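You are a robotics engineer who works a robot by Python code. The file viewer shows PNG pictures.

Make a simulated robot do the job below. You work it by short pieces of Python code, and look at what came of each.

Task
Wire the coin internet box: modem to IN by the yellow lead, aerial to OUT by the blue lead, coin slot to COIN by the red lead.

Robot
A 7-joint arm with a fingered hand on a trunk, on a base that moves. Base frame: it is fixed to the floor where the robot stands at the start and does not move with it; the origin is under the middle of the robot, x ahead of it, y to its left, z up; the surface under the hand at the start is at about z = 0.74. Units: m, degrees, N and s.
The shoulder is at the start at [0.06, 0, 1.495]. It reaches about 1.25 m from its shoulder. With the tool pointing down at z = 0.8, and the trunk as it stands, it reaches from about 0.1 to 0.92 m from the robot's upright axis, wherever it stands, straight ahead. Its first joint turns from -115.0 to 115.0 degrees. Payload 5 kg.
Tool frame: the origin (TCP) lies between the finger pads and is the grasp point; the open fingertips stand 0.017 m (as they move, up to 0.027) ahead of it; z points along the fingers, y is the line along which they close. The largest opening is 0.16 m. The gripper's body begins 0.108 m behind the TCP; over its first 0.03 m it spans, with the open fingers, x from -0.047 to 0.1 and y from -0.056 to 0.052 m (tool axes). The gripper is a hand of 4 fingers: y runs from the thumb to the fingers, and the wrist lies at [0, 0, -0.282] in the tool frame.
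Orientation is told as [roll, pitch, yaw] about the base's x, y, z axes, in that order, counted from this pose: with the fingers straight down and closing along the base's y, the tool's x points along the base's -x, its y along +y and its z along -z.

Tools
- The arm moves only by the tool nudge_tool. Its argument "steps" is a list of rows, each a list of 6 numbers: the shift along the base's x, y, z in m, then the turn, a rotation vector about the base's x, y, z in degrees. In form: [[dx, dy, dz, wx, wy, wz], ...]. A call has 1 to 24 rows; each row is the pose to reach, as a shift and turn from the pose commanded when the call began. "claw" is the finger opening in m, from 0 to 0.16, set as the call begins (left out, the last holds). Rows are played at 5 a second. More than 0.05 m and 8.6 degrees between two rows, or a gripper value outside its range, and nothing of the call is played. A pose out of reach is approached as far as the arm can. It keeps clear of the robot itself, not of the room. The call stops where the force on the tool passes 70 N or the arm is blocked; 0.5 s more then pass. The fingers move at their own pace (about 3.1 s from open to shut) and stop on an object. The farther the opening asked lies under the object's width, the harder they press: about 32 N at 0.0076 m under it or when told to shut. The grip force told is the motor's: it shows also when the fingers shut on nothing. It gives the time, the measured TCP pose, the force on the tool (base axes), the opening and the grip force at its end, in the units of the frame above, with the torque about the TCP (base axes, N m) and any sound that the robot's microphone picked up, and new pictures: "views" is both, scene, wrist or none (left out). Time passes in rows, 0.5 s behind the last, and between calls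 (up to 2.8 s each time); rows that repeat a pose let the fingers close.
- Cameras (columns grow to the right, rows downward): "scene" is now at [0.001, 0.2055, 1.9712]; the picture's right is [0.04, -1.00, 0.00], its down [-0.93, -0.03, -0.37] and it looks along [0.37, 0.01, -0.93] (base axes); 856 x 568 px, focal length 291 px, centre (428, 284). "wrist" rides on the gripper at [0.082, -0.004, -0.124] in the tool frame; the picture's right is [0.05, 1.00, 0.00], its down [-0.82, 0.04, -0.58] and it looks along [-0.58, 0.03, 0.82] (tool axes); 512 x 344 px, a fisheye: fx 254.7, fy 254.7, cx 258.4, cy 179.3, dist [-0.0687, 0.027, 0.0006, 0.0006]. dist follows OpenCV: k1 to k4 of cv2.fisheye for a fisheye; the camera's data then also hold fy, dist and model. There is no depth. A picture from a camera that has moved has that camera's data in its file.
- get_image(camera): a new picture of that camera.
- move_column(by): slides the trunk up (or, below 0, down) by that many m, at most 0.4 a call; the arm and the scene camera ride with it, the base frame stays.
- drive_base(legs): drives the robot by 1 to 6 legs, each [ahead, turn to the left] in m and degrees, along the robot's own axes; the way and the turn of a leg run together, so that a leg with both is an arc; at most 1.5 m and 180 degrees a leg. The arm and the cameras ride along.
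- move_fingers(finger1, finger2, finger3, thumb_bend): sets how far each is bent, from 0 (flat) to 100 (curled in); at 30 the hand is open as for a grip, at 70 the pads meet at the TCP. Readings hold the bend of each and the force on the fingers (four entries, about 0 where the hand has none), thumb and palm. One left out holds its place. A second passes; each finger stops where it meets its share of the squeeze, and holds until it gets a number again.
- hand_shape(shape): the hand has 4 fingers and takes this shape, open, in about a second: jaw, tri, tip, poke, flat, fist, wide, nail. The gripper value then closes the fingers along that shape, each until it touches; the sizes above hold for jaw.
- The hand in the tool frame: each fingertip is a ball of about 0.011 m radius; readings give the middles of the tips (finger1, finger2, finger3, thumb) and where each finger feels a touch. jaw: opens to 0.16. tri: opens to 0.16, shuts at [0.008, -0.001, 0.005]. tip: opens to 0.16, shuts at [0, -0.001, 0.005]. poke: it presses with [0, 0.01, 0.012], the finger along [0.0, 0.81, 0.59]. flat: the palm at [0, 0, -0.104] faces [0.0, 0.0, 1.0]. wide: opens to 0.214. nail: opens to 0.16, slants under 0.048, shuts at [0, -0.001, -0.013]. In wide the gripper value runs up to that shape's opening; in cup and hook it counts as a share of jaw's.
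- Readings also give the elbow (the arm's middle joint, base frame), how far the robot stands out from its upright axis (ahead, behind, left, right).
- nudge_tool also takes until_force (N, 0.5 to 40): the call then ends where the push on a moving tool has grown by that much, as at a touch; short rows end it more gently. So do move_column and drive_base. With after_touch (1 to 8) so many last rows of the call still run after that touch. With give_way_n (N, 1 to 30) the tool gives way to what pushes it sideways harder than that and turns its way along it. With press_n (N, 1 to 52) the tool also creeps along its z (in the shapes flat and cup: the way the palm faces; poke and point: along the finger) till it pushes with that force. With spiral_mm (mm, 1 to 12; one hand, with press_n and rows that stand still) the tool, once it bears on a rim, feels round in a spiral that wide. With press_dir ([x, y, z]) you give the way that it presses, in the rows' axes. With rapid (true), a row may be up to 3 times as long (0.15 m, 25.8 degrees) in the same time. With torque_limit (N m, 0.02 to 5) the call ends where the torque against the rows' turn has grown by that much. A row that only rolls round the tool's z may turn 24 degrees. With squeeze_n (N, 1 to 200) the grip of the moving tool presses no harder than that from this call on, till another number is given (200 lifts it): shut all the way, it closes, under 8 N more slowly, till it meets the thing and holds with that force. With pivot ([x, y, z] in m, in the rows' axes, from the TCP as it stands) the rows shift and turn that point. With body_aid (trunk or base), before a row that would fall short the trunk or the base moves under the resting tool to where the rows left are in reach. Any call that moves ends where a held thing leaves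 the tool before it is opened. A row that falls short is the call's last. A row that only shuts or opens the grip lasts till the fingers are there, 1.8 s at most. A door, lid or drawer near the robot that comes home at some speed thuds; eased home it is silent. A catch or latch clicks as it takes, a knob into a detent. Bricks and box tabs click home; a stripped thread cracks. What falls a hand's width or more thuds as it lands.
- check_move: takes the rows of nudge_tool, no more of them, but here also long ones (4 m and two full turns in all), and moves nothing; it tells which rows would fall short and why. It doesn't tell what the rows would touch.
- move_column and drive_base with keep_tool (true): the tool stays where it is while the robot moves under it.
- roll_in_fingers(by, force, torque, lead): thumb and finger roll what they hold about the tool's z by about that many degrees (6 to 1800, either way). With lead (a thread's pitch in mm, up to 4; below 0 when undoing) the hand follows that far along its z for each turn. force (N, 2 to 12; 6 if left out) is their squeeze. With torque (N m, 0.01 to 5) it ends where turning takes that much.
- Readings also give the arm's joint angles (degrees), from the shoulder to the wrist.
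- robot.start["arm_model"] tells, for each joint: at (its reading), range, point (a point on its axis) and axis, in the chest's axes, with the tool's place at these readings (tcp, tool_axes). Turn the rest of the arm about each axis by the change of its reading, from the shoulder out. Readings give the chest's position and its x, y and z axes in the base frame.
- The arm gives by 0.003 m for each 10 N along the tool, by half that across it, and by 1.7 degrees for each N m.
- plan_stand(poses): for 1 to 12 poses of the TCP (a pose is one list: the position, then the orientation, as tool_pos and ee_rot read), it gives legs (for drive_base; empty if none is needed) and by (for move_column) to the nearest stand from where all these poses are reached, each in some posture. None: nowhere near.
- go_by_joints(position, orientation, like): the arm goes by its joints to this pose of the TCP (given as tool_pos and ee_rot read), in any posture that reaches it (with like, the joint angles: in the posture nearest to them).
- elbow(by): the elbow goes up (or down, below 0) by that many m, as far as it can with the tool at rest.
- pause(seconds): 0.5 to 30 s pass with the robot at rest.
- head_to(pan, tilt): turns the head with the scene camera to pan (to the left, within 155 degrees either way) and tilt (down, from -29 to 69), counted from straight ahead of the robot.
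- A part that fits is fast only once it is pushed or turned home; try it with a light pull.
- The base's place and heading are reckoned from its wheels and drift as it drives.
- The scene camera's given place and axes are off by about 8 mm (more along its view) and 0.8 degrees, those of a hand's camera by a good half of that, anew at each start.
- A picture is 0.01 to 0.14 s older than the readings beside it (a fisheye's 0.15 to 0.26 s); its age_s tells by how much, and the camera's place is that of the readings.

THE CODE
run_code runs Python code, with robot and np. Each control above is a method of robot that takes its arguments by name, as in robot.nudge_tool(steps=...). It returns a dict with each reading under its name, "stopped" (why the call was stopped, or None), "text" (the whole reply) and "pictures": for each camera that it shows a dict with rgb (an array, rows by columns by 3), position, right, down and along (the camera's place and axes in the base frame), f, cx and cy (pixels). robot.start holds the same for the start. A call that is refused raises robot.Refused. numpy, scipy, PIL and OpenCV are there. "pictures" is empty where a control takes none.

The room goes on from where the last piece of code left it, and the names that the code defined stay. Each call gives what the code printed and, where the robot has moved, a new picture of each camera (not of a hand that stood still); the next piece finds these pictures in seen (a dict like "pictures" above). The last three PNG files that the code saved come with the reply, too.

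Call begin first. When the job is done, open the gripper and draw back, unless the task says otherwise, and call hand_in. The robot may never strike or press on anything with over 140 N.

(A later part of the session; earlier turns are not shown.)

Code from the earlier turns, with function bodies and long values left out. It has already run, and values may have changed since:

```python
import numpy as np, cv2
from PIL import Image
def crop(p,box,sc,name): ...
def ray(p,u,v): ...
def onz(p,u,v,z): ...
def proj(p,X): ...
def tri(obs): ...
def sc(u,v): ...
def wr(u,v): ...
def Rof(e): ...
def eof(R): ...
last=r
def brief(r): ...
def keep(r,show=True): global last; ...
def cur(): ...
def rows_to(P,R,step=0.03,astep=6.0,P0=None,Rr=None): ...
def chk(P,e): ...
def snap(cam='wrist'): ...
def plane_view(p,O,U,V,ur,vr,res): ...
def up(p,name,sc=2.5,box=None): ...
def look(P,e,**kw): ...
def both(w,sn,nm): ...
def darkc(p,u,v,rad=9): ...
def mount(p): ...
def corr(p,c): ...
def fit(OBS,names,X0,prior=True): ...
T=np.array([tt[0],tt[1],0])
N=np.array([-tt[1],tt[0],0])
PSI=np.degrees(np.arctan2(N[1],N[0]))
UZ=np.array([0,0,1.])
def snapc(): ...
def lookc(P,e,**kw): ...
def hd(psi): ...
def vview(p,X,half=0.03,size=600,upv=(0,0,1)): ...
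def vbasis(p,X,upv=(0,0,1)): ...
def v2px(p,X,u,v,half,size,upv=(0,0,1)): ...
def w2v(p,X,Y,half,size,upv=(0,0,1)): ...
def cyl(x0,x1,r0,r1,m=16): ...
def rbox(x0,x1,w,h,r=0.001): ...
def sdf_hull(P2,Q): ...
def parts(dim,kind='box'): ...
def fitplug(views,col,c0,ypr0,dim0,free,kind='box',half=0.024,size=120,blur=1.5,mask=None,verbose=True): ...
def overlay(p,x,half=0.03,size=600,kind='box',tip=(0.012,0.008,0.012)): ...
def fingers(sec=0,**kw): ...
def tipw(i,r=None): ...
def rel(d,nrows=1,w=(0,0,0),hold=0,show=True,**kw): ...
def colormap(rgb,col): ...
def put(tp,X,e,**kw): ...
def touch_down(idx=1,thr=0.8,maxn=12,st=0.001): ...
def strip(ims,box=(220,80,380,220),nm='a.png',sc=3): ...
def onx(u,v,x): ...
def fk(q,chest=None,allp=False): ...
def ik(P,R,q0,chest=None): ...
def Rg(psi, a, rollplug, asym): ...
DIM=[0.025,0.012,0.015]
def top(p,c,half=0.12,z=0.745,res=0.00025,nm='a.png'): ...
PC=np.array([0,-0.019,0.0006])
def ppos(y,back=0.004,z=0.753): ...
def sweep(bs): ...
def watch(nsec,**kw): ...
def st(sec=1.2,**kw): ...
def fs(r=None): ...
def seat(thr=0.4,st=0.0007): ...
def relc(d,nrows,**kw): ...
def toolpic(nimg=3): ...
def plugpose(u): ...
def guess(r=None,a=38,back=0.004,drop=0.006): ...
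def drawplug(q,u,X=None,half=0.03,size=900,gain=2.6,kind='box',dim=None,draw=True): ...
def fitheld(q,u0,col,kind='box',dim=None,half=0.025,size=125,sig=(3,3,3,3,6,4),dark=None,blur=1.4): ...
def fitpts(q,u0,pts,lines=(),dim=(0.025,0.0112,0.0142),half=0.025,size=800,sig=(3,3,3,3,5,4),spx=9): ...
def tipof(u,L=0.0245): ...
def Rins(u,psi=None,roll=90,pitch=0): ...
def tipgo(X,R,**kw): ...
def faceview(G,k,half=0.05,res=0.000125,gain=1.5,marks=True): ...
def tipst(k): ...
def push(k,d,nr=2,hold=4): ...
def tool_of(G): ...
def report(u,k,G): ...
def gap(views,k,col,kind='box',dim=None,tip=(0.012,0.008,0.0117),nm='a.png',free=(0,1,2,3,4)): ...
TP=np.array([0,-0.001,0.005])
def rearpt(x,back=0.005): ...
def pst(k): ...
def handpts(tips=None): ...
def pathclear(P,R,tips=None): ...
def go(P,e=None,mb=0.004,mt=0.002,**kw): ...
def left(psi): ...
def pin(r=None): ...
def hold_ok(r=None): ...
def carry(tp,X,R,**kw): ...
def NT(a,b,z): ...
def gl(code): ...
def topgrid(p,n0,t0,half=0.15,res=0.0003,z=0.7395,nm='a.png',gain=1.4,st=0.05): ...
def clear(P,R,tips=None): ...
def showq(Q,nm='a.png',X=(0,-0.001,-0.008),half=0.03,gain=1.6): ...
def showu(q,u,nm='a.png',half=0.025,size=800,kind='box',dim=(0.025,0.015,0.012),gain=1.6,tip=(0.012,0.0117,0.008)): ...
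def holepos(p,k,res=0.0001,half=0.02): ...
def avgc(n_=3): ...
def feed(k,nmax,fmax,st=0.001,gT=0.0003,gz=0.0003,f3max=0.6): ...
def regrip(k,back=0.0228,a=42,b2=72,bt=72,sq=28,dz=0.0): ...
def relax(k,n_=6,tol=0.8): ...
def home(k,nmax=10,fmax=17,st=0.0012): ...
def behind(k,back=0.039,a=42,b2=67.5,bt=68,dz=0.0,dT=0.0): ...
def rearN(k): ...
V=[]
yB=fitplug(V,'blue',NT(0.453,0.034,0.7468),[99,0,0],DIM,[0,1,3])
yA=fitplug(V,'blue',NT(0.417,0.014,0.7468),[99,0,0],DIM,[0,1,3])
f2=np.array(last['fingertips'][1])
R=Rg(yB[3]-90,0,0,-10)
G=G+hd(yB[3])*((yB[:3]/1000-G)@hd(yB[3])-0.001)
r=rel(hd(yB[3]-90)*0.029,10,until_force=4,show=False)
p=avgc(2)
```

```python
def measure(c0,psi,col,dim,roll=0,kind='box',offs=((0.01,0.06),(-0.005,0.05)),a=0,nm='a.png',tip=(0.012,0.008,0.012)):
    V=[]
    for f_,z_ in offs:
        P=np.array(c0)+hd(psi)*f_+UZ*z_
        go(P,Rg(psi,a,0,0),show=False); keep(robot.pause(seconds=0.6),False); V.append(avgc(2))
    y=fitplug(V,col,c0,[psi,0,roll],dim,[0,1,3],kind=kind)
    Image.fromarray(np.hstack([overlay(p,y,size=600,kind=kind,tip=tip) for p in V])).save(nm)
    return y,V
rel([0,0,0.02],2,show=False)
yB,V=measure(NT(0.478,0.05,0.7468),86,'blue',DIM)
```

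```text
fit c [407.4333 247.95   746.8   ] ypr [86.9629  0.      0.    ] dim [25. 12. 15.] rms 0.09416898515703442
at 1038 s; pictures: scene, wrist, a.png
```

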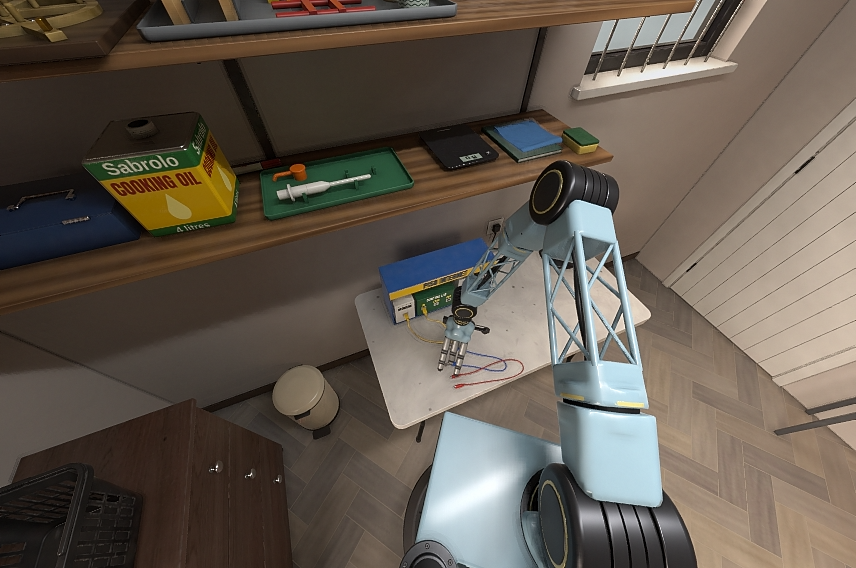

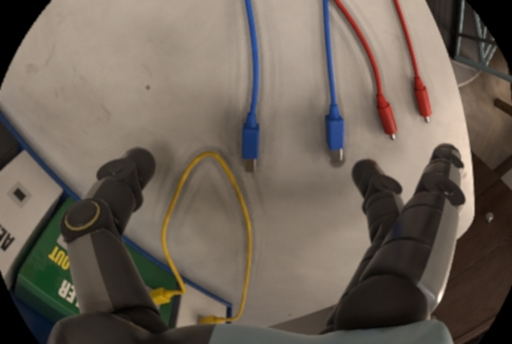

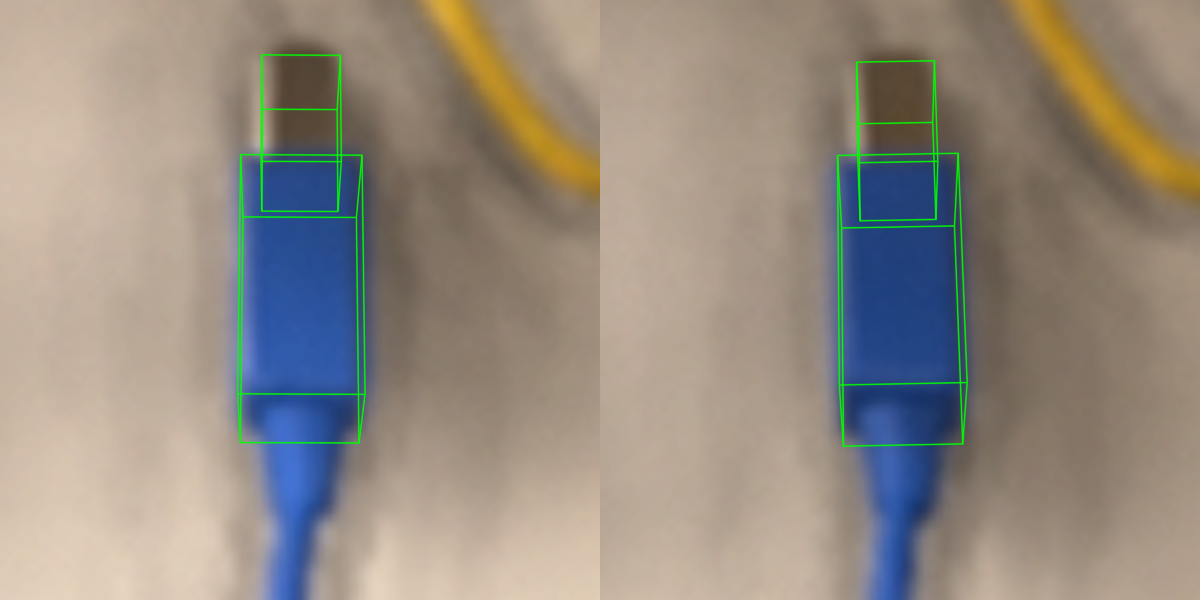

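```python
def elb():
    e_=np.array(last['elbow']); print('elbow N,T,z',round(e_@N,3),round(e_@T,3),round(e_[2],3),'joints',last['joint angles'])
elb()
rel([0,0,0.03],2,show=False,squeeze_n=14)
fingers(3.5,finger1=100,finger3=0,finger2=76,thumb_bend=54)
Rp=Rg(yB[3],38,0,-13); yd=left(yB[3])
X=ppos(yB)+yd*0.003
chk(X+UZ*0.0-Rp@PC,Rp)
put(PC,X+UZ*0.05,Rp,show=False); elb()
put(PC,X+UZ*0.02,Rp,show=False,step=0.01); elb(); fs()
print(clear(X-Rp@PC,Rp))
```

```text
elbow N,T,z 0.36 0.163 1.515 joints [-9.4, 66.5, 19.6, 111.5, -79.6, 18.2, -79.9]
bend [69.0, 76.0, 0.0, 54.0] ff [0.0, 0.1, 0.0, 0.0, 0.0, 0.1] tips [[0.0299, 0.0062, 0.0127], [-0.0004, -0.002, -0.0028], [-0.0307, 0.1269, -0.0154], [0.0003, -0.0447, 0.0042]] w 0.0453 gf 0.0
every row is in reach
fingertips at the last pose, as now bent (base frame): [[0.382, 0.234, 0.72], [0.387, 0.247, 0.752], [0.261, 0.287, 0.758], [0.43, 0.243, 0.754]]
elbow N,T,z 0.07 0.426 1.278 joints [40.5, 95.3, 45.6, 124.5, -164.0, 28.8, -45.7]
elbow N,T,z 0.046 0.425 1.238 joints [42.9, 99.8, 45.7, 121.9, -162.2, 28.6, -52.3]
 bend [82.0, 76.0, 0.0, 54.0] ff [0.0, 0.0, 0.1, 0.1, 0.0, 0.0] f2 [-0.0004 -0.002  -0.0028] th [ 0.0003 -0.0447  0.0042] dist 0.0433 ang -9.3 touch None gf 0.1 F [0.8, 0.5, 0.0]
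((0.1658, 'th'), (-0.009, 'f1'))
at 1047 s; pictures: scene, wrist
```

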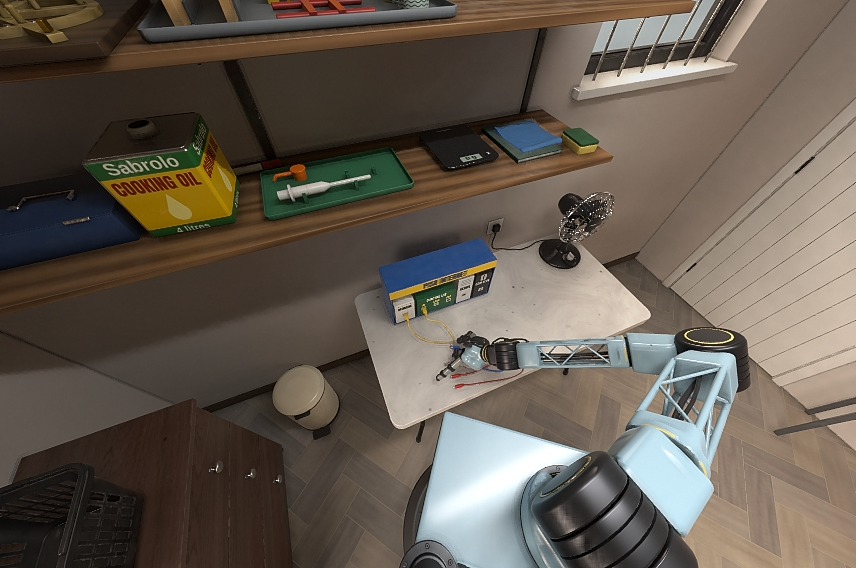

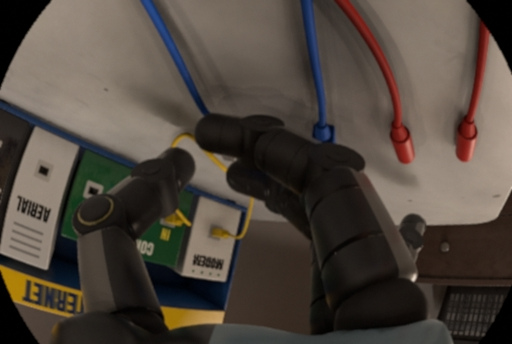

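```python
def setf(tol=1.5,nmax=20,**kw):
    idx={'finger1':0,'finger2':1,'finger3':2,'thumb_bend':3}
    for i in range(nmax):
        r=robot.move_fingers(**kw); keep(r,False)
        if all(abs(r['bend'][idx[k]]-v)<=tol for k,v in kw.items()): break
    print('setf',i+1,'calls'); fs(); return r
setf(finger1=100)
keep(robot.pause(seconds=0.5),False); print(last['fingertips'])
print(clear(X-Rp@PC,Rp))
```

```text
setf 4 calls
 bend [100.0, 76.0, 0.0, 54.0] ff [0.0, 0.1, 0.1, 0.0, 0.0, 0.1] f2 [-0.0004 -0.002  -0.0028] th [ 0.0003 -0.0447  0.0042] dist 0.0433 ang -9.3 touch None gf 0.1 F [0.5, -0.7, 0.3]
[[0.03, -0.0253, -0.0522], [-0.0004, -0.002, -0.0028], [-0.0307, 0.1269, -0.0154], [0.0003, -0.0447, 0.0042]]
((0.1658, 'th'), (0.0018, 'f2'))
at 1053 s; pictures: scene, wrist
```

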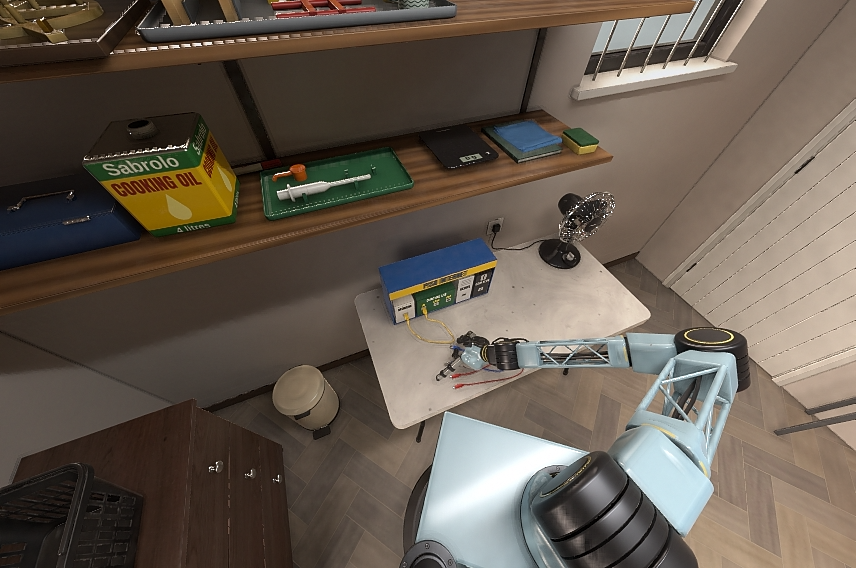

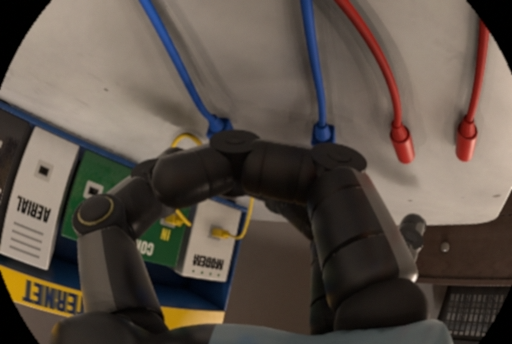

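```python
r=put(PC,X+UZ*0.005,Rp,step=0.004,until_force=2.5,show=False,mt=-0.003); print(r['stopped']); fs()
seat()
r=rel(-yd*0.004+UZ*0.0012,3,hold=2,show=False); fs(); print([tipw(i) for i in (1,3)],yB[:3])
fingers(0,thumb_bend=57); fs()
fingers(0.5,thumb_bend=59); fs(); print([tipw(i) for i in (1,3)])
```

```text
None
 bend [100.0, 76.0, 0.0, 54.0] ff [0.0, 0.0, 0.0, 0.0, 0.0, 0.0] f2 [-0.0004 -0.002  -0.0028] th [ 0.0003 -0.0447  0.0042] dist 0.0433 ang -9.3 touch None gf 0.1 F [-1.3, 0.6, -0.2]
 bend [100.0, 76.0, 0.0, 54.0] ff [0.1, 0.6, 0.0, 0.1, 0.0, 0.1] f2 [-0.0004 -0.002  -0.0028] th [ 0.0003 -0.0447  0.0042] dist 0.0433 ang -9.3 touch [None, [0.0066, 0.0336, -0.0153], None, None] gf 0.1 F [-0.4, 1.7, 0.9]
  balls [array([0.3856, 0.2456, 0.7558]), array([0.4286, 0.2413, 0.7574])]
 bend [100.0, 76.0, 0.0, 54.0] ff [0.0, 0.0, 0.0, 0.0, 0.0, 0.0] f2 [-0.0004 -0.002  -0.0028] th [ 0.0003 -0.0447  0.0042] dist 0.0433 ang -9.3 touch None gf 0.1 F [0.6, 0.0, 0.5]
[array([0.3905, 0.2452, 0.7565]), array([0.4335, 0.2409, 0.7581])] [407.4333 247.95   746.8   ]
bend [100.0, 76.0, 0.0, 56.0] ff [0.0, 0.0, 0.0, 0.0, 0.1, 0.0] tips [[0.03, -0.0253, -0.0522], [-0.0004, -0.002, -0.0028], [-0.0307, 0.1269, -0.0154], [-0.0002, -0.0409, 0.0039]] w 0.051 gf 0.0
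 bend [100.0, 76.0, 0.0, 56.0] ff [0.0, 0.0, 0.0, 0.0, 0.1, 0.0] f2 [-0.0004 -0.002  -0.0028] th [-0.0002 -0.0409  0.0039] dist 0.0395 ang -9.8 touch None gf 0.0 F [0.5, -0.3, -0.1]
bend [100.0, 76.0, 0.0, 59.0] ff [0.1, 2.5, 0.0, 0.0, 2.5, 0.0] tips [[0.03, -0.0253, -0.0522], [-0.0006, -0.0019, -0.0031], [-0.0307, 0.1269, -0.0154], [-0.0005, -0.0339, 0.0043]] w 0.0496 gf 2.7
 bend [100.0, 76.0, 0.0, 59.0] ff [0.1, 2.5, 0.0, 0.0, 2.5, 0.0] f2 [-0.0006 -0.0019 -0.0031] th [-0.0005 -0.0339  0.0043] dist 0.0328 ang -13.0 touch [None, [0.0011, -0.0098, 0.001], None, [0.0015, -0.0229, 0.0029]] gf 2.7 F [0.4, 0.5, -0.2]
[array([0.3901, 0.2453, 0.7569]), array([0.4229, 0.2437, 0.7566])]
at 1059 s; pictures: scene, wrist
```

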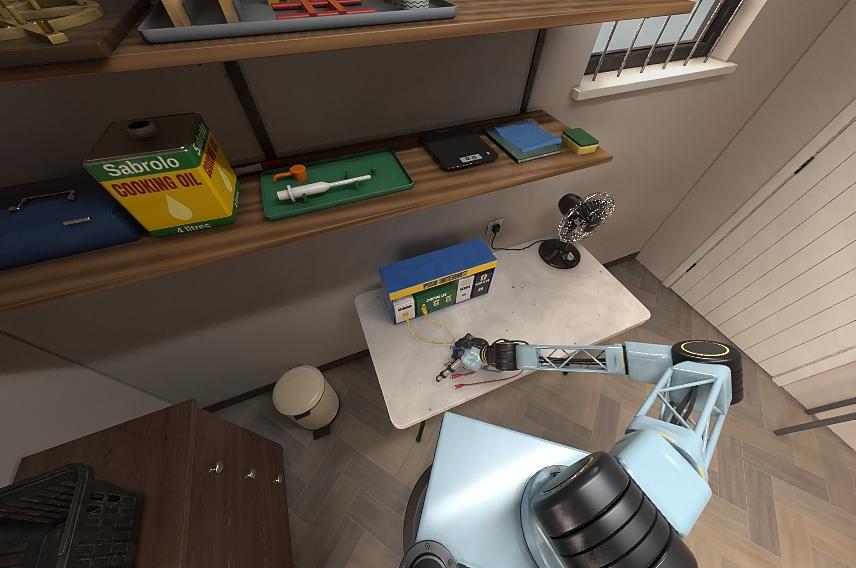

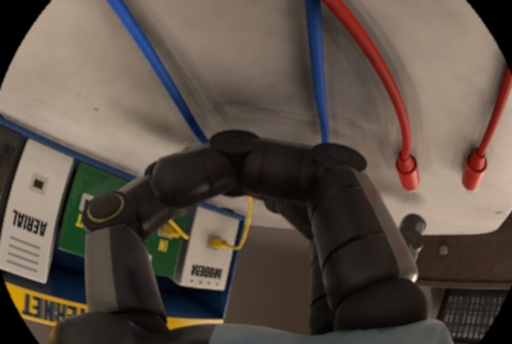

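```python
fingers(0,thumb_bend=56); fs()
for i in range(8):
    rel([0,0,-0.0007],hold=1,show=False); fs(); print('    ',tipw(1)[2].round(4),tipw(3)[2].round(4))
    if max(last['finger forces'])>0.8: break
```

```text
bend [100.0, 76.0, 0.0, 55.0] ff [0.0, 0.1, 0.0, 0.0, 0.0, 0.1] tips [[0.03, -0.0253, -0.0522], [-0.0006, -0.0019, -0.0031], [-0.0307, 0.1269, -0.0154], [0.001, -0.0426, 0.004]] w 0.0511 gf 0.1
 bend [100.0, 76.0, 0.0, 55.0] ff [0.0, 0.1, 0.0, 0.0, 0.0, 0.1] f2 [-0.0006 -0.0019 -0.0031] th [ 0.001  -0.0426  0.004 ] dist 0.0413 ang -9.9 touch None gf 0.1 F [0.6, 0.6, 0.6]
 bend [100.0, 76.0, 0.0, 56.0] ff [0.0, 0.1, 0.0, 0.1, 0.0, 0.0] f2 [-0.0006 -0.0019 -0.0031] th [-0.0006 -0.041   0.0037] dist 0.0397 ang -9.9 touch None gf 0.1 F [0.3, 0.6, 0.2]
     0.757 0.7585
 bend [100.0, 76.0, 0.0, 56.0] ff [0.0, 0.2, 0.1, 0.1, 0.0, 0.0] f2 [-0.0006 -0.0019 -0.0031] th [-0.0006 -0.041   0.0037] dist 0.0397 ang -9.9 touch None gf 0.1 F [0.4, -0.1, -0.6]
     0.7575 0.759
 bend [100.0, 76.0, 0.0, 56.0] ff [0.0, 0.1, 0.0, 0.1, 0.0, 0.0] f2 [-0.0006 -0.0019 -0.0031] th [-0.0006 -0.041   0.0037] dist 0.0397 ang -9.9 touch None gf 0.1 F [0.0, -0.2, -0.5]
     0.7576 0.7591
 bend [100.0, 76.0, 0.0, 56.0] ff [0.0, 0.1, 0.0, 0.0, 0.0, 0.1] f2 [-0.0006 -0.0019 -0.0031] th [-0.0006 -0.041   0.0037] dist 0.0397 ang -9.9 touch None gf 0.1 F [0.6, 0.0, -0.6]
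     0.7551 0.7566
 bend [100.0, 76.0, 0.0, 56.0] ff [0.0, 0.0, 0.1, 0.0, 0.0, 0.1] f2 [-0.0006 -0.0019 -0.0031] th [-0.0006 -0.041   0.0037] dist 0.0397 ang -9.9 touch None gf 0.1 F [0.7, 0.6, -0.5]
     0.7552 0.7567
 bend [100.0, 76.0, 0.0, 56.0] ff [0.0, 0.4, 0.1, 0.0, 0.0, 0.1] f2 [-0.0006 -0.0019 -0.0031] th [-0.0006 -0.041   0.0037] dist 0.0397 ang -9.9 touch None gf 0.2 F [-0.4, -0.2, 0.8]
     0.7536 0.7551
 bend [100.0, 76.0, 0.0, 56.0] ff [0.0, 0.9, 0.0, 0.0, 2.2, 0.0] f2 [-0.0006 -0.0019 -0.0031] th [-0.0006 -0.041   0.0037] dist 0.0397 ang -9.9 touch [None, [0.0069, 0.0368, -0.0206], None, [0.0087, -0.0459, 0.0184]] gf 1.6 F [-0.6, 0.2, 3.2]
     0.7532 0.7548
at 1064 s; pictures: scene, wrist
```

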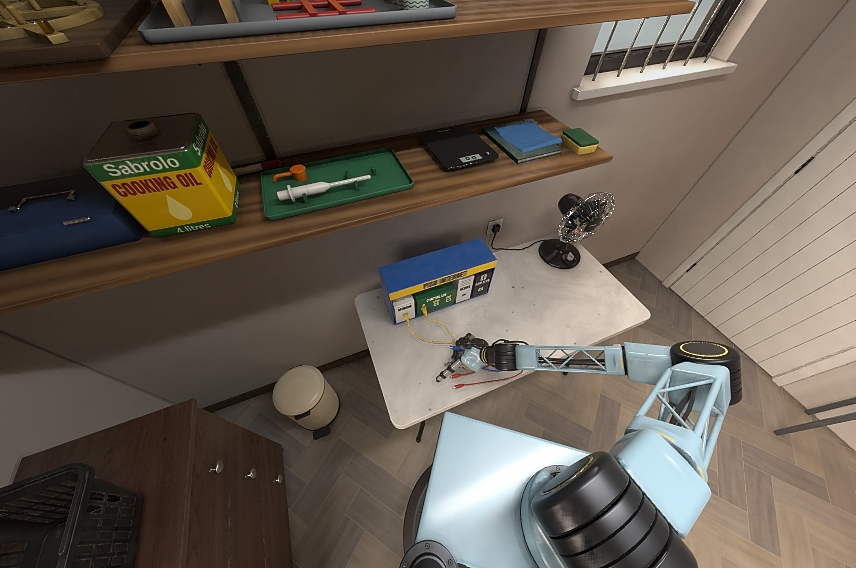

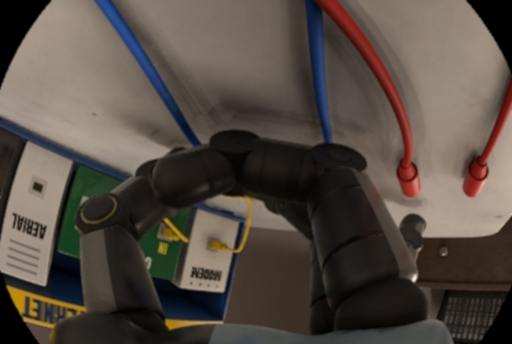

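```python
rel([0,0,0.001],hold=2,show=False); fs()
fingers(0,thumb_bend=57.5); fs()
fingers(0.5,thumb_bend=59); fs(); print([tipw(i) for i in (1,3)])
relc(UZ*0.005,3,show=False,mt=-0.005)
if hold_ok():
    for b2,bt in ((77,62),(78,65),(79,68)):
        fingers(0.5,finger2=b2,thumb_bend=bt); fs()
        if not hold_ok(): break
```

```text
bend [100.0, 76.0, 0.0, 55.0] ff [0.0, 0.1, 0.0, 0.0, 0.0, 0.0] f2 [ 0.0004 -0.0029 -0.0013] th [ 0.001  -0.041   0.0026] dist 0.0383 ang -5.8 touch None gf 0.0 F [-0.4, 0.8, 0.0]
bend [100.0, 76.0, 0.0, 57.0] ff [0.1, 0.4, 0.0, 0.1, 1.8, 0.0] tips [[0.03, -0.0253, -0.0522], [-0.0007, -0.0015, -0.003], [-0.0307, 0.1269, -0.0154], [-0.0005, -0.036, 0.0027]] w 0.0496 gf 1.2
 bend [100.0, 76.0, 0.0, 57.0] ff [0.1, 0.4, 0.0, 0.1, 1.8, 0.0] f2 [-0.0007 -0.0015 -0.003 ] th [-0.0005 -0.036   0.0027] dist 0.035 ang -9.4 touch [None, [-0.0003, -0.0112, -0.0014], None, [0.0063, -0.0354, 0.014]] gf 1.2 F [0.1, 1.0, 0.6]
bend [100.0, 76.0, 0.0, 58.0] ff [0.0, 0.6, 0.1, 0.1, 3.2, 0.0] tips [[0.03, -0.0253, -0.0522], [0.0003, -0.0026, -0.0034], [-0.0307, 0.1269, -0.0154], [0.0004, -0.0373, 0.0055]] w 0.051 gf 2.3
 bend [100.0, 76.0, 0.0, 58.0] ff [0.0, 0.6, 0.1, 0.1, 3.2, 0.0] f2 [ 0.0003 -0.0026 -0.0034] th [ 0.0004 -0.0373  0.0055] dist 0.0358 ang -14.4 touch [None, [0.0, -0.0114, -0.0005], None, [0.0062, -0.0375, 0.0155]] gf 2.3 F [-0.1, 0.2, 2.6]
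[array([0.3906, 0.2432, 0.7551]), array([0.4264, 0.242 , 0.7543])]
 bend [100.0, 78.0, 0.0, 58.0] ff [0.1, 0.4, 0.1, 0.0, 0.4, 0.0] f2 [ 0.0001 -0.0061 -0.0048] th [ 0.0006 -0.0398  0.0052] dist 0.0352 ang -16.5 touch [None, [-0.0002, -0.0144, -0.001], None, [0.0012, -0.0282, 0.0024]] gf 0.2 F [-0.2, -0.1, 0.1]
at 1069 s; pictures: scene, wrist
```

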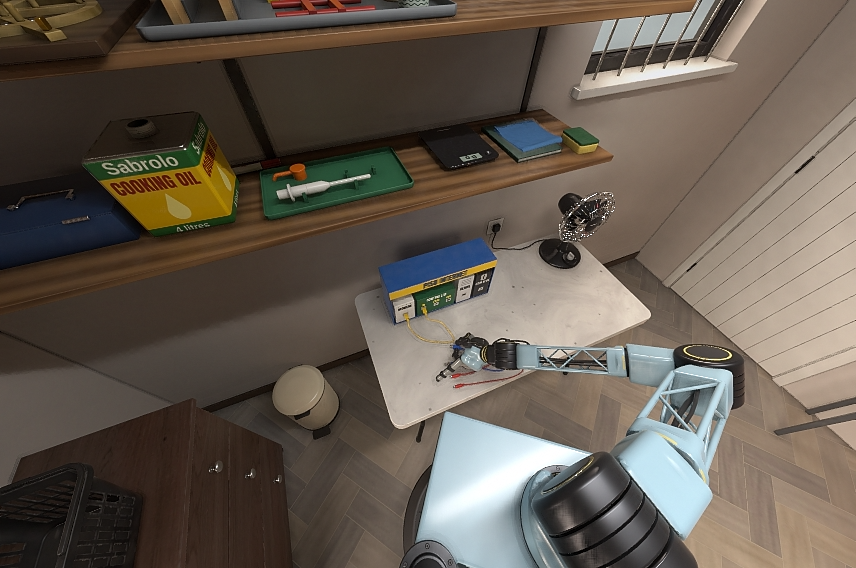

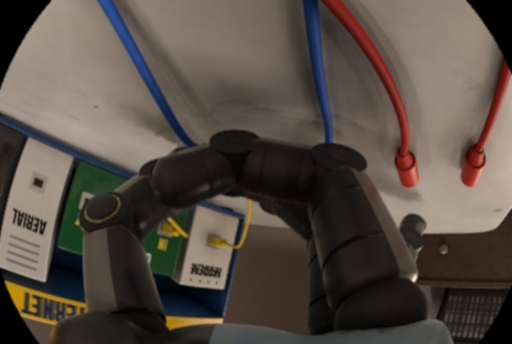

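```python
fingers(0.5,thumb_bend=60); fs()
if hold_ok():
    for b2,bt in ((77,62),(78,65),(79,68)):
        fingers(0.5,finger2=b2,thumb_bend=bt); fs()
        if not hold_ok(): break
print([tipw(i) for i in (1,3)])
```

```text
bend [100.0, 76.0, 0.0, 60.0] ff [0.0, 3.5, 0.0, 0.0, 3.6, 0.1] tips [[0.03, -0.0253, -0.0522], [-0.0001, -0.0008, -0.0029], [-0.0307, 0.1269, -0.0154], [0.0001, -0.0309, 0.0031]] w 0.0484 gf 3.1
 bend [100.0, 76.0, 0.0, 60.0] ff [0.0, 3.5, 0.0, 0.0, 3.6, 0.1] f2 [-0.0001 -0.0008 -0.0029] th [ 0.0001 -0.0309  0.0031] dist 0.0307 ang -11.3 touch [None, [0.0005, -0.0073, 0.0045], None, [0.0032, -0.0209, 0.0053]] gf 3.1 F [0.1, -0.2, 1.7]
bend [100.0, 76.0, 0.0, 61.0] ff [0.0, 3.3, 0.1, 0.0, 4.8, 0.1] tips [[0.03, -0.0253, -0.0522], [0.0005, -0.0019, -0.0045], [-0.0307, 0.1269, -0.0154], [-0.0001, -0.0318, 0.004]] w 0.0498 gf 4.1
 bend [100.0, 76.0, 0.0, 61.0] ff [0.0, 3.3, 0.1, 0.0, 4.8, 0.1] f2 [ 0.0005 -0.0019 -0.0045] th [-0.0001 -0.0318  0.004 ] dist 0.0311 ang -15.9 touch [None, [0.0031, -0.008, 0.0046], None, [0.0019, -0.022, 0.0066]] gf 4.1 F [0.2, -1.4, 3.5]
bend [100.0, 75.0, 0.0, 63.0] ff [0.0, 8.8, 0.0, 0.0, 11.6, 0.0] tips [[0.03, -0.0253, -0.0522], [0.0002, -0.0005, -0.0034], [-0.0307, 0.1269, -0.0154], [-0.0001, -0.0298, 0.0065]] w 0.0506 gf 10.7
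 bend [100.0, 75.0, 0.0, 63.0] ff [0.0, 8.8, 0.0, 0.0, 11.6, 0.0] f2 [ 0.0002 -0.0005 -0.0034] th [-0.0001 -0.0298  0.0065] dist 0.0309 ang -18.7 touch [None, [0.0015, -0.0058, 0.0064], None, [0.0013, -0.0192, 0.0073]] gf 10.7 F [1.8, -1.0, 5.2]
bend [100.0, 75.0, 0.0, 64.0] ff [0.1, 6.3, 0.0, 0.0, 10.0, 0.0] tips [[0.03, -0.0253, -0.0522], [0.0002, -0.0005, -0.0034], [-0.0307, 0.1269, -0.0154], [0.0002, -0.0288, 0.0075]] w 0.0514 gf 8.0
 bend [100.0, 75.0, 0.0, 64.0] ff [0.1, 6.3, 0.0, 0.0, 10.0, 0.0] f2 [ 0.0002 -0.0005 -0.0034] th [ 0.0002 -0.0288  0.0075] dist 0.0303 ang -21.1 touch [None, [0.002, -0.0066, 0.0057], None, [0.0006, -0.0192, 0.0082]] gf 8.0 F [2.5, -1.5, 7.5]
[array([0.39  , 0.2435, 0.7617]), array([0.4201, 0.2447, 0.7584])]
at 1077 s; pictures: scene, wrist
```

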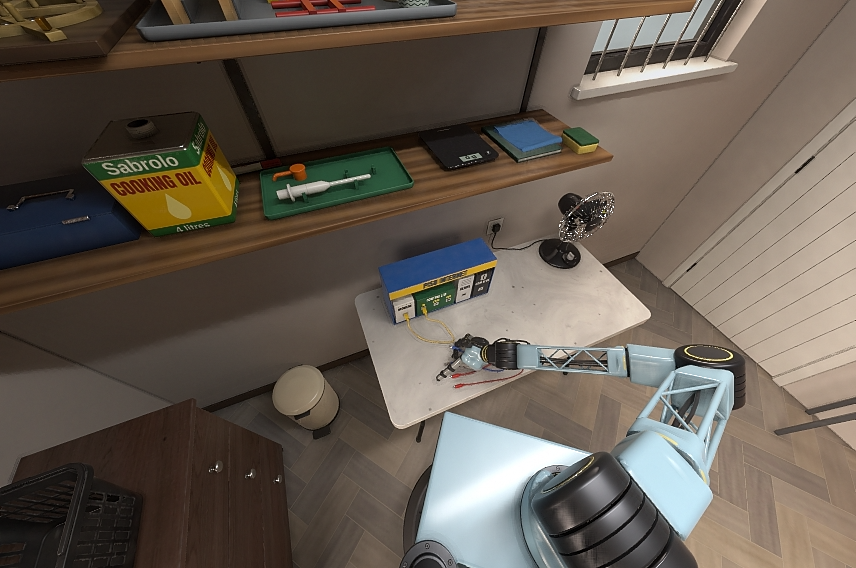

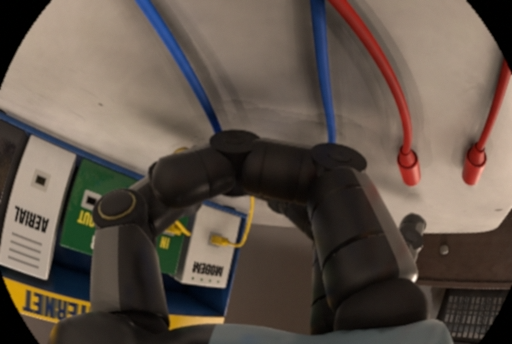

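```python
fingers(0,finger2=75,thumb_bend=58); fs()
setf(thumb_bend=54,finger2=76,nmax=3)
rel([0,0,0.05],5,show=False)
setf(finger1=20,finger2=45,nmax=10)
yB2,V=measure(yB[:3]/1000,yB[3],'blue',DIM)
```

```text
bend [100.0, 75.0, 0.0, 56.0] ff [0.1, 0.1, 0.1, 0.1, 0.1, 0.0] tips [[0.03, -0.0253, -0.0522], [-0.0001, -0.0003, -0.0006], [-0.0307, 0.1269, -0.0154], [-0.0002, -0.0428, 0.0057]] w 0.0519 gf 0.0
 bend [100.0, 75.0, 0.0, 56.0] ff [0.1, 0.1, 0.1, 0.1, 0.1, 0.0] f2 [-0.0001 -0.0003 -0.0006] th [-0.0002 -0.0428  0.0057] dist 0.043 ang -8.4 touch None gf 0.0 F [1.1, 0.1, -0.1]
setf 1 calls
 bend [100.0, 76.0, 0.0, 54.0] ff [0.0, 0.0, 0.0, 0.1, 0.0, 0.1] f2 [-0.0004 -0.0017 -0.0036] th [-0.0002 -0.0438  0.0046] dist 0.0429 ang -11.0 touch None gf 0.1 F [0.4, -0.2, 0.1]
setf 9 calls
 bend [21.0, 45.0, 0.0, 54.0] ff [0.1, 0.0, 0.0, 0.1, 0.1, 0.0] f2 [0.0003 0.0605 0.006 ] th [ 0.0009 -0.0442  0.0049] dist 0.1047 ang 0.6 touch None gf 0.0 F [-0.9, 0.9, -0.7]
fit c [408.5712 247.7728 746.8   ] ypr [82.3139  0.      0.    ] dim [25. 12. 15.] rms 0.09586187460568418
at 1096 s; pictures: scene, wrist, a.png
```

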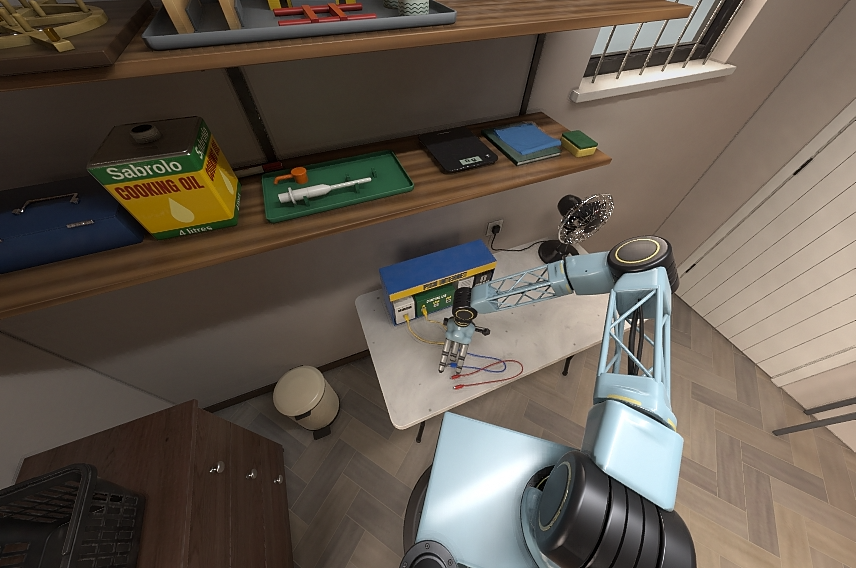

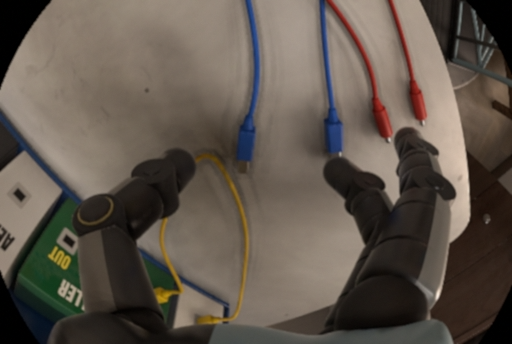

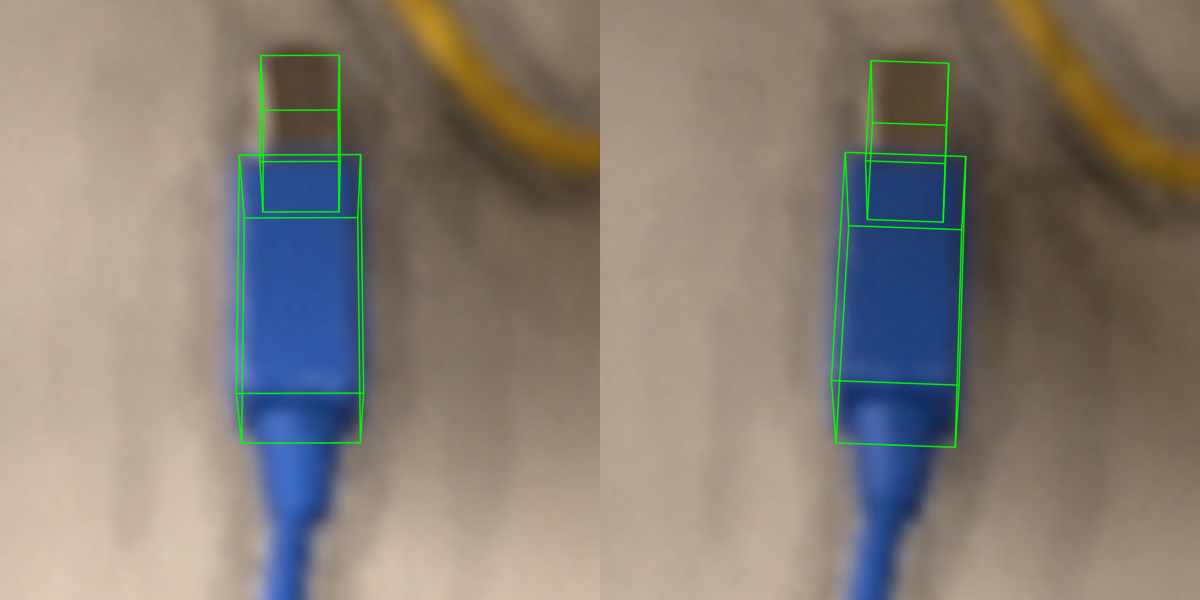

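```python
def asympick(y,back=0.004):
    global Rp,yd
    rel([0,0,0],show=False,squeeze_n=14)
    setf(finger1=100,finger3=0,finger2=76,thumb_bend=54)
    Rp=Rg(y[3],38,0,-13); yd=left(y[3]); X=ppos(y,back)+yd*0.002
    put(PC,X+UZ*0.05,Rp,show=False); put(PC,X+UZ*0.015,Rp,show=False,step=0.01); elb()
    r=put(PC,X+UZ*0.006,Rp,step=0.004,until_force=2.5,show=False,mt=-0.003); print(r['stopped']); fs()
    rel(-yd*0.002,1,hold=1,show=False)
    for i in range(12):
        if last['finger forces'][4]>0.5 or last['finger forces'][1]>2.5: break
        rel([0,0,-0.0007],hold=1,show=False)
    fs(); print([tipw(i) for i in (1,3)],y[:3])
    rel(-yd*0.0012+UZ*0.0012,2,hold=2,show=False)
    for i in range(6):
        fingers(0.5,thumb_bend=60); fs(); print('     ',[tipw(i) for i in (1,3)])
        if last['finger forces'][1]>2: break
        rel([0,0,0.0005],hold=1,show=False)
rel([0,0,0.03],2,show=False)
asympick(yB2)
```

```text
setf 8 calls
 bend [100.0, 76.0, 0.0, 54.0] ff [0.1, 0.1, 0.1, 0.1, 0.0, 0.0] f2 [-0.0002 -0.0022 -0.0024] th [ 0.0008 -0.0434  0.0043] dist 0.0418 ang -9.2 touch None gf 0.1 F [-0.9, 0.2, 0.0]
elbow N,T,z 0.417 0.069 1.425 joints [-24.7, 78.0, -9.8, 121.0, -37.4, -60.8, -111.2]
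None
 bend [100.0, 76.0, 0.0, 54.0] ff [0.0, 0.0, 0.0, 0.1, 0.0, 0.1] f2 [-0.0002 -0.0022 -0.0024] th [ 0.0008 -0.0434  0.0043] dist 0.0418 ang -9.2 touch None gf 0.0 F [0.2, -0.2, -0.6]
 bend [100.0, 76.0, 0.0, 54.0] ff [0.0, 0.1, 0.1, 0.0, 1.3, 0.0] f2 [-0.0002 -0.0022 -0.0024] th [ 0.0008 -0.0434  0.0043] dist 0.0418 ang -9.2 touch [None, None, None, [0.0079, -0.0499, 0.0182]] gf 0.6 F [-0.7, 0.0, 1.1]
[array([0.3924, 0.246 , 0.7522]), array([0.4333, 0.2379, 0.7538])] [408.5712 247.7728 746.8   ]
bend [100.0, 76.0, 0.0, 59.0] ff [0.0, 4.3, 0.0, 0.0, 7.1, 0.0] tips [[0.0301, -0.026, -0.0521], [0.0, -0.0011, -0.0032], [-0.0307, 0.1269, -0.0154], [0.0, -0.0333, 0.003]] w 0.0486 gf 6.0
 bend [100.0, 76.0, 0.0, 59.0] ff [0.0, 4.3, 0.0, 0.0, 7.1, 0.0] f2 [ 0.     -0.0011 -0.0032] th [ 0.     -0.0333  0.003 ] dist 0.0328 ang -10.9 touch [None, [-0.0002, -0.0099, -0.0007], None, [0.0031, -0.0275, 0.0076]] gf 6.0 F [-0.7, 1.1, 2.7]
      [array([0.3917, 0.2452, 0.7552]), array([0.424 , 0.2402, 0.7562])]
at 1123 s; pictures: scene, wrist
```

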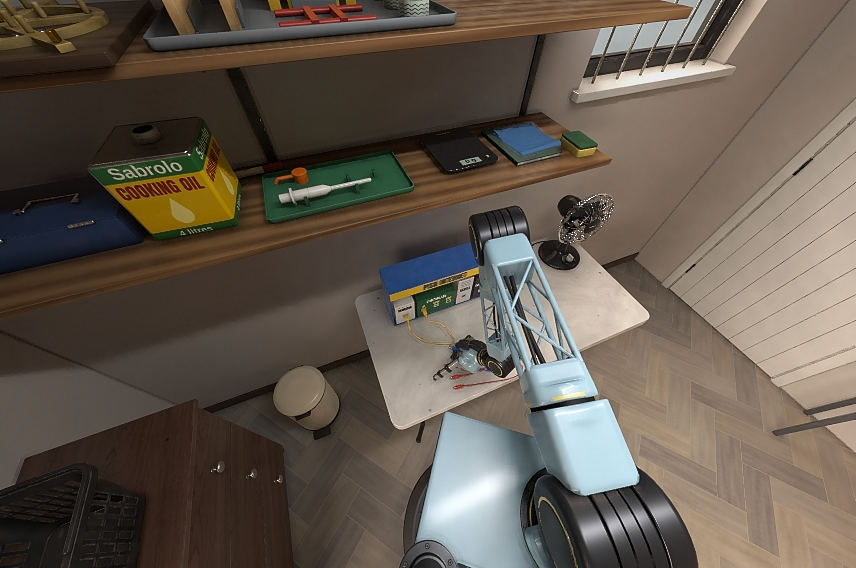

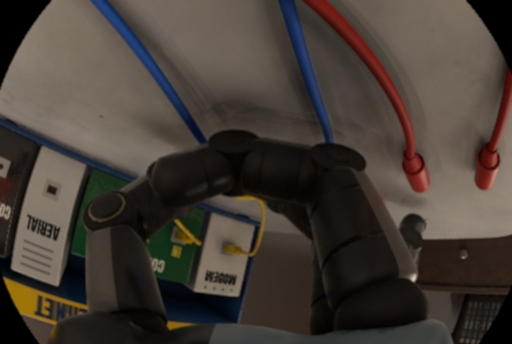

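```python
relc(UZ*0.006,3,show=False,mt=-0.005); keep(robot.pause(seconds=0.5),False); fs(); print([tipw(i) for i in (1,3)])
if min(last['finger forces'][1],last['finger forces'][4])>1.5:
    for b2,bt in ((77,62),(78,65),(79,68)):
        fingers(0.5,finger2=b2,thumb_bend=bt); fs()
        if not hold_ok() or last['contact_force'][2]>3: break
```

```text
bend [100.0, 75.0, 0.0, 61.0] ff [0.0, 3.3, 0.1, 0.0, 3.3, 0.0] f2 [ 0.0007 -0.0006 -0.0034] th [ 0.0005 -0.0316  0.0046] dist 0.032 ang -14.5 touch [None, [0.0001, -0.0084, 0.0005], None, [-0.0003, -0.0211, 0.0029]] gf 3.4 F [-0.4, 0.1, -0.3]
 bend [100.0, 75.0, 0.0, 61.0] ff [0.1, 4.1, 0.0, 0.1, 4.1, 0.0] f2 [ 0.0007 -0.0006 -0.0034] th [ 0.0002 -0.0309  0.0046] dist 0.0313 ang -14.8 touch [None, [0.0, -0.0078, 0.0], None, [-0.0007, -0.021, 0.0015]] gf 4.4 F [-0.6, -0.5, 0.3]
[array([0.3913, 0.2453, 0.7591]), array([0.4224, 0.242 , 0.7587])]
bend [100.0, 74.0, 0.0, 63.0] ff [0.1, 9.8, 0.0, 0.1, 9.7, 0.0] tips [[0.0301, -0.026, -0.0521], [0.0003, 0.0015, -0.002], [-0.0307, 0.1269, -0.0154], [-0.0001, -0.0281, 0.0034]] w 0.0495 gf 9.7
 bend [100.0, 74.0, 0.0, 63.0] ff [0.1, 9.8, 0.0, 0.1, 9.7, 0.0] f2 [ 0.0003  0.0015 -0.002 ] th [-0.0001 -0.0281  0.0034] dist 0.0301 ang -10.3 touch [None, [-0.0005, -0.0059, -0.0003], None, [0.0006, -0.0174, 0.0015]] gf 9.7 F [0.5, 0.8, -0.6]
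bend [100.0, 74.0, 0.0, 65.0] ff [0.1, 10.1, 0.0, 0.0, 10.1, 0.1] tips [[0.0301, -0.026, -0.0521], [-0.0009, 0.0035, -0.0011], [-0.0307, 0.1269, -0.0154], [-0.0003, -0.0256, 0.0056]] w 0.0505 gf 9.9
 bend [100.0, 74.0, 0.0, 65.0] ff [0.1, 10.1, 0.0, 0.0, 10.1, 0.1] f2 [-0.0009  0.0035 -0.0011] th [-0.0003 -0.0256  0.0056] dist 0.0299 ang -13.0 touch [None, [-0.0002, -0.0037, 0.0009], None, [-0.0003, -0.0158, 0.0039]] gf 9.9 F [0.0, -0.7, 0.4]
bend [100.0, 72.0, 0.0, 66.0] ff [0.0, 11.9, 0.1, 0.1, 11.8, 0.0] tips [[0.0301, -0.026, -0.0521], [0.0003, 0.0081, 0.0004], [-0.0307, 0.1269, -0.0154], [0.0006, -0.0231, 0.004]] w 0.05 gf 11.7
 bend [100.0, 72.0, 0.0, 66.0] ff [0.0, 11.9, 0.1, 0.1, 11.8, 0.0] f2 [0.0003 0.0081 0.0004] th [ 0.0006 -0.0231  0.004 ] dist 0.0314 ang -6.6 touch [None, [0.0004, -0.0001, 0.0008], None, [-0.0002, -0.0135, 0.0036]] gf 11.7 F [0.1, 0.0, 0.2]
at 1129 s; pictures: scene, wrist
```

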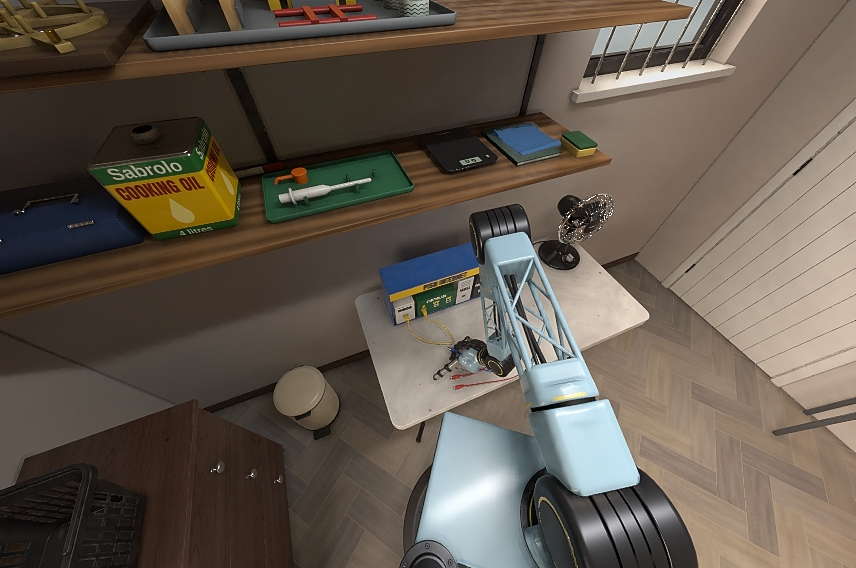

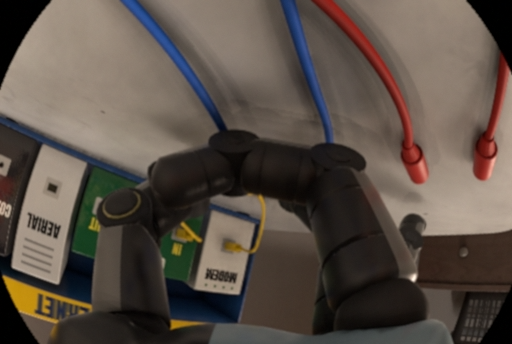

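```python
def pinc(r=None):
    r=r or last; f=np.array(r['fingertips']); return f[3]+(f[1]-f[3])*0.53
PH=pinc()
carry(PH,NT(0.49,0.09,0.82),Rg(70,38,0,-8),step=0.01,astep=3,show=False); fs()
setf(finger1=20,nmax=16)
Q=[toolpic(4)]
XV=np.array([0,-0.008,0.003]); uh=guess(); print(uh)
showu(Q[0],uh,dim=DIM,tip=(0.012,0.008,0.0117),gain=2.2)
```

```text
bend [100.0, 72.0, 0.0, 66.0] ff [0.0, 11.9, 0.0, 0.0, 11.8, 0.0] f2 [0.0003 0.0081 0.0004] th [-0.0002 -0.0218  0.0049] dist 0.0302 ang -8.6 touch [None, [0.0002, 0.0, 0.0009], None, [0.0004, -0.0138, 0.0038]] gf 11.8 F [0.0, 0.1, 0.0]
setf 9 calls
 bend [20.0, 75.0, 0.0, 68.0] ff [0.0, 0.1, 0.1, 0.0, 0.0, 0.1] f2 [-0.0002  0.0018 -0.0014] th [-0.0004 -0.0183  0.0048] dist 0.021 ang -17.1 touch None gf 0.2 F [0.2, 0.4, 0.1]
[  0.5419  -5.7285   8.4473 -17.1428  38.       0.    ]
at 1142 s; pictures: scene, wrist, a.png
```

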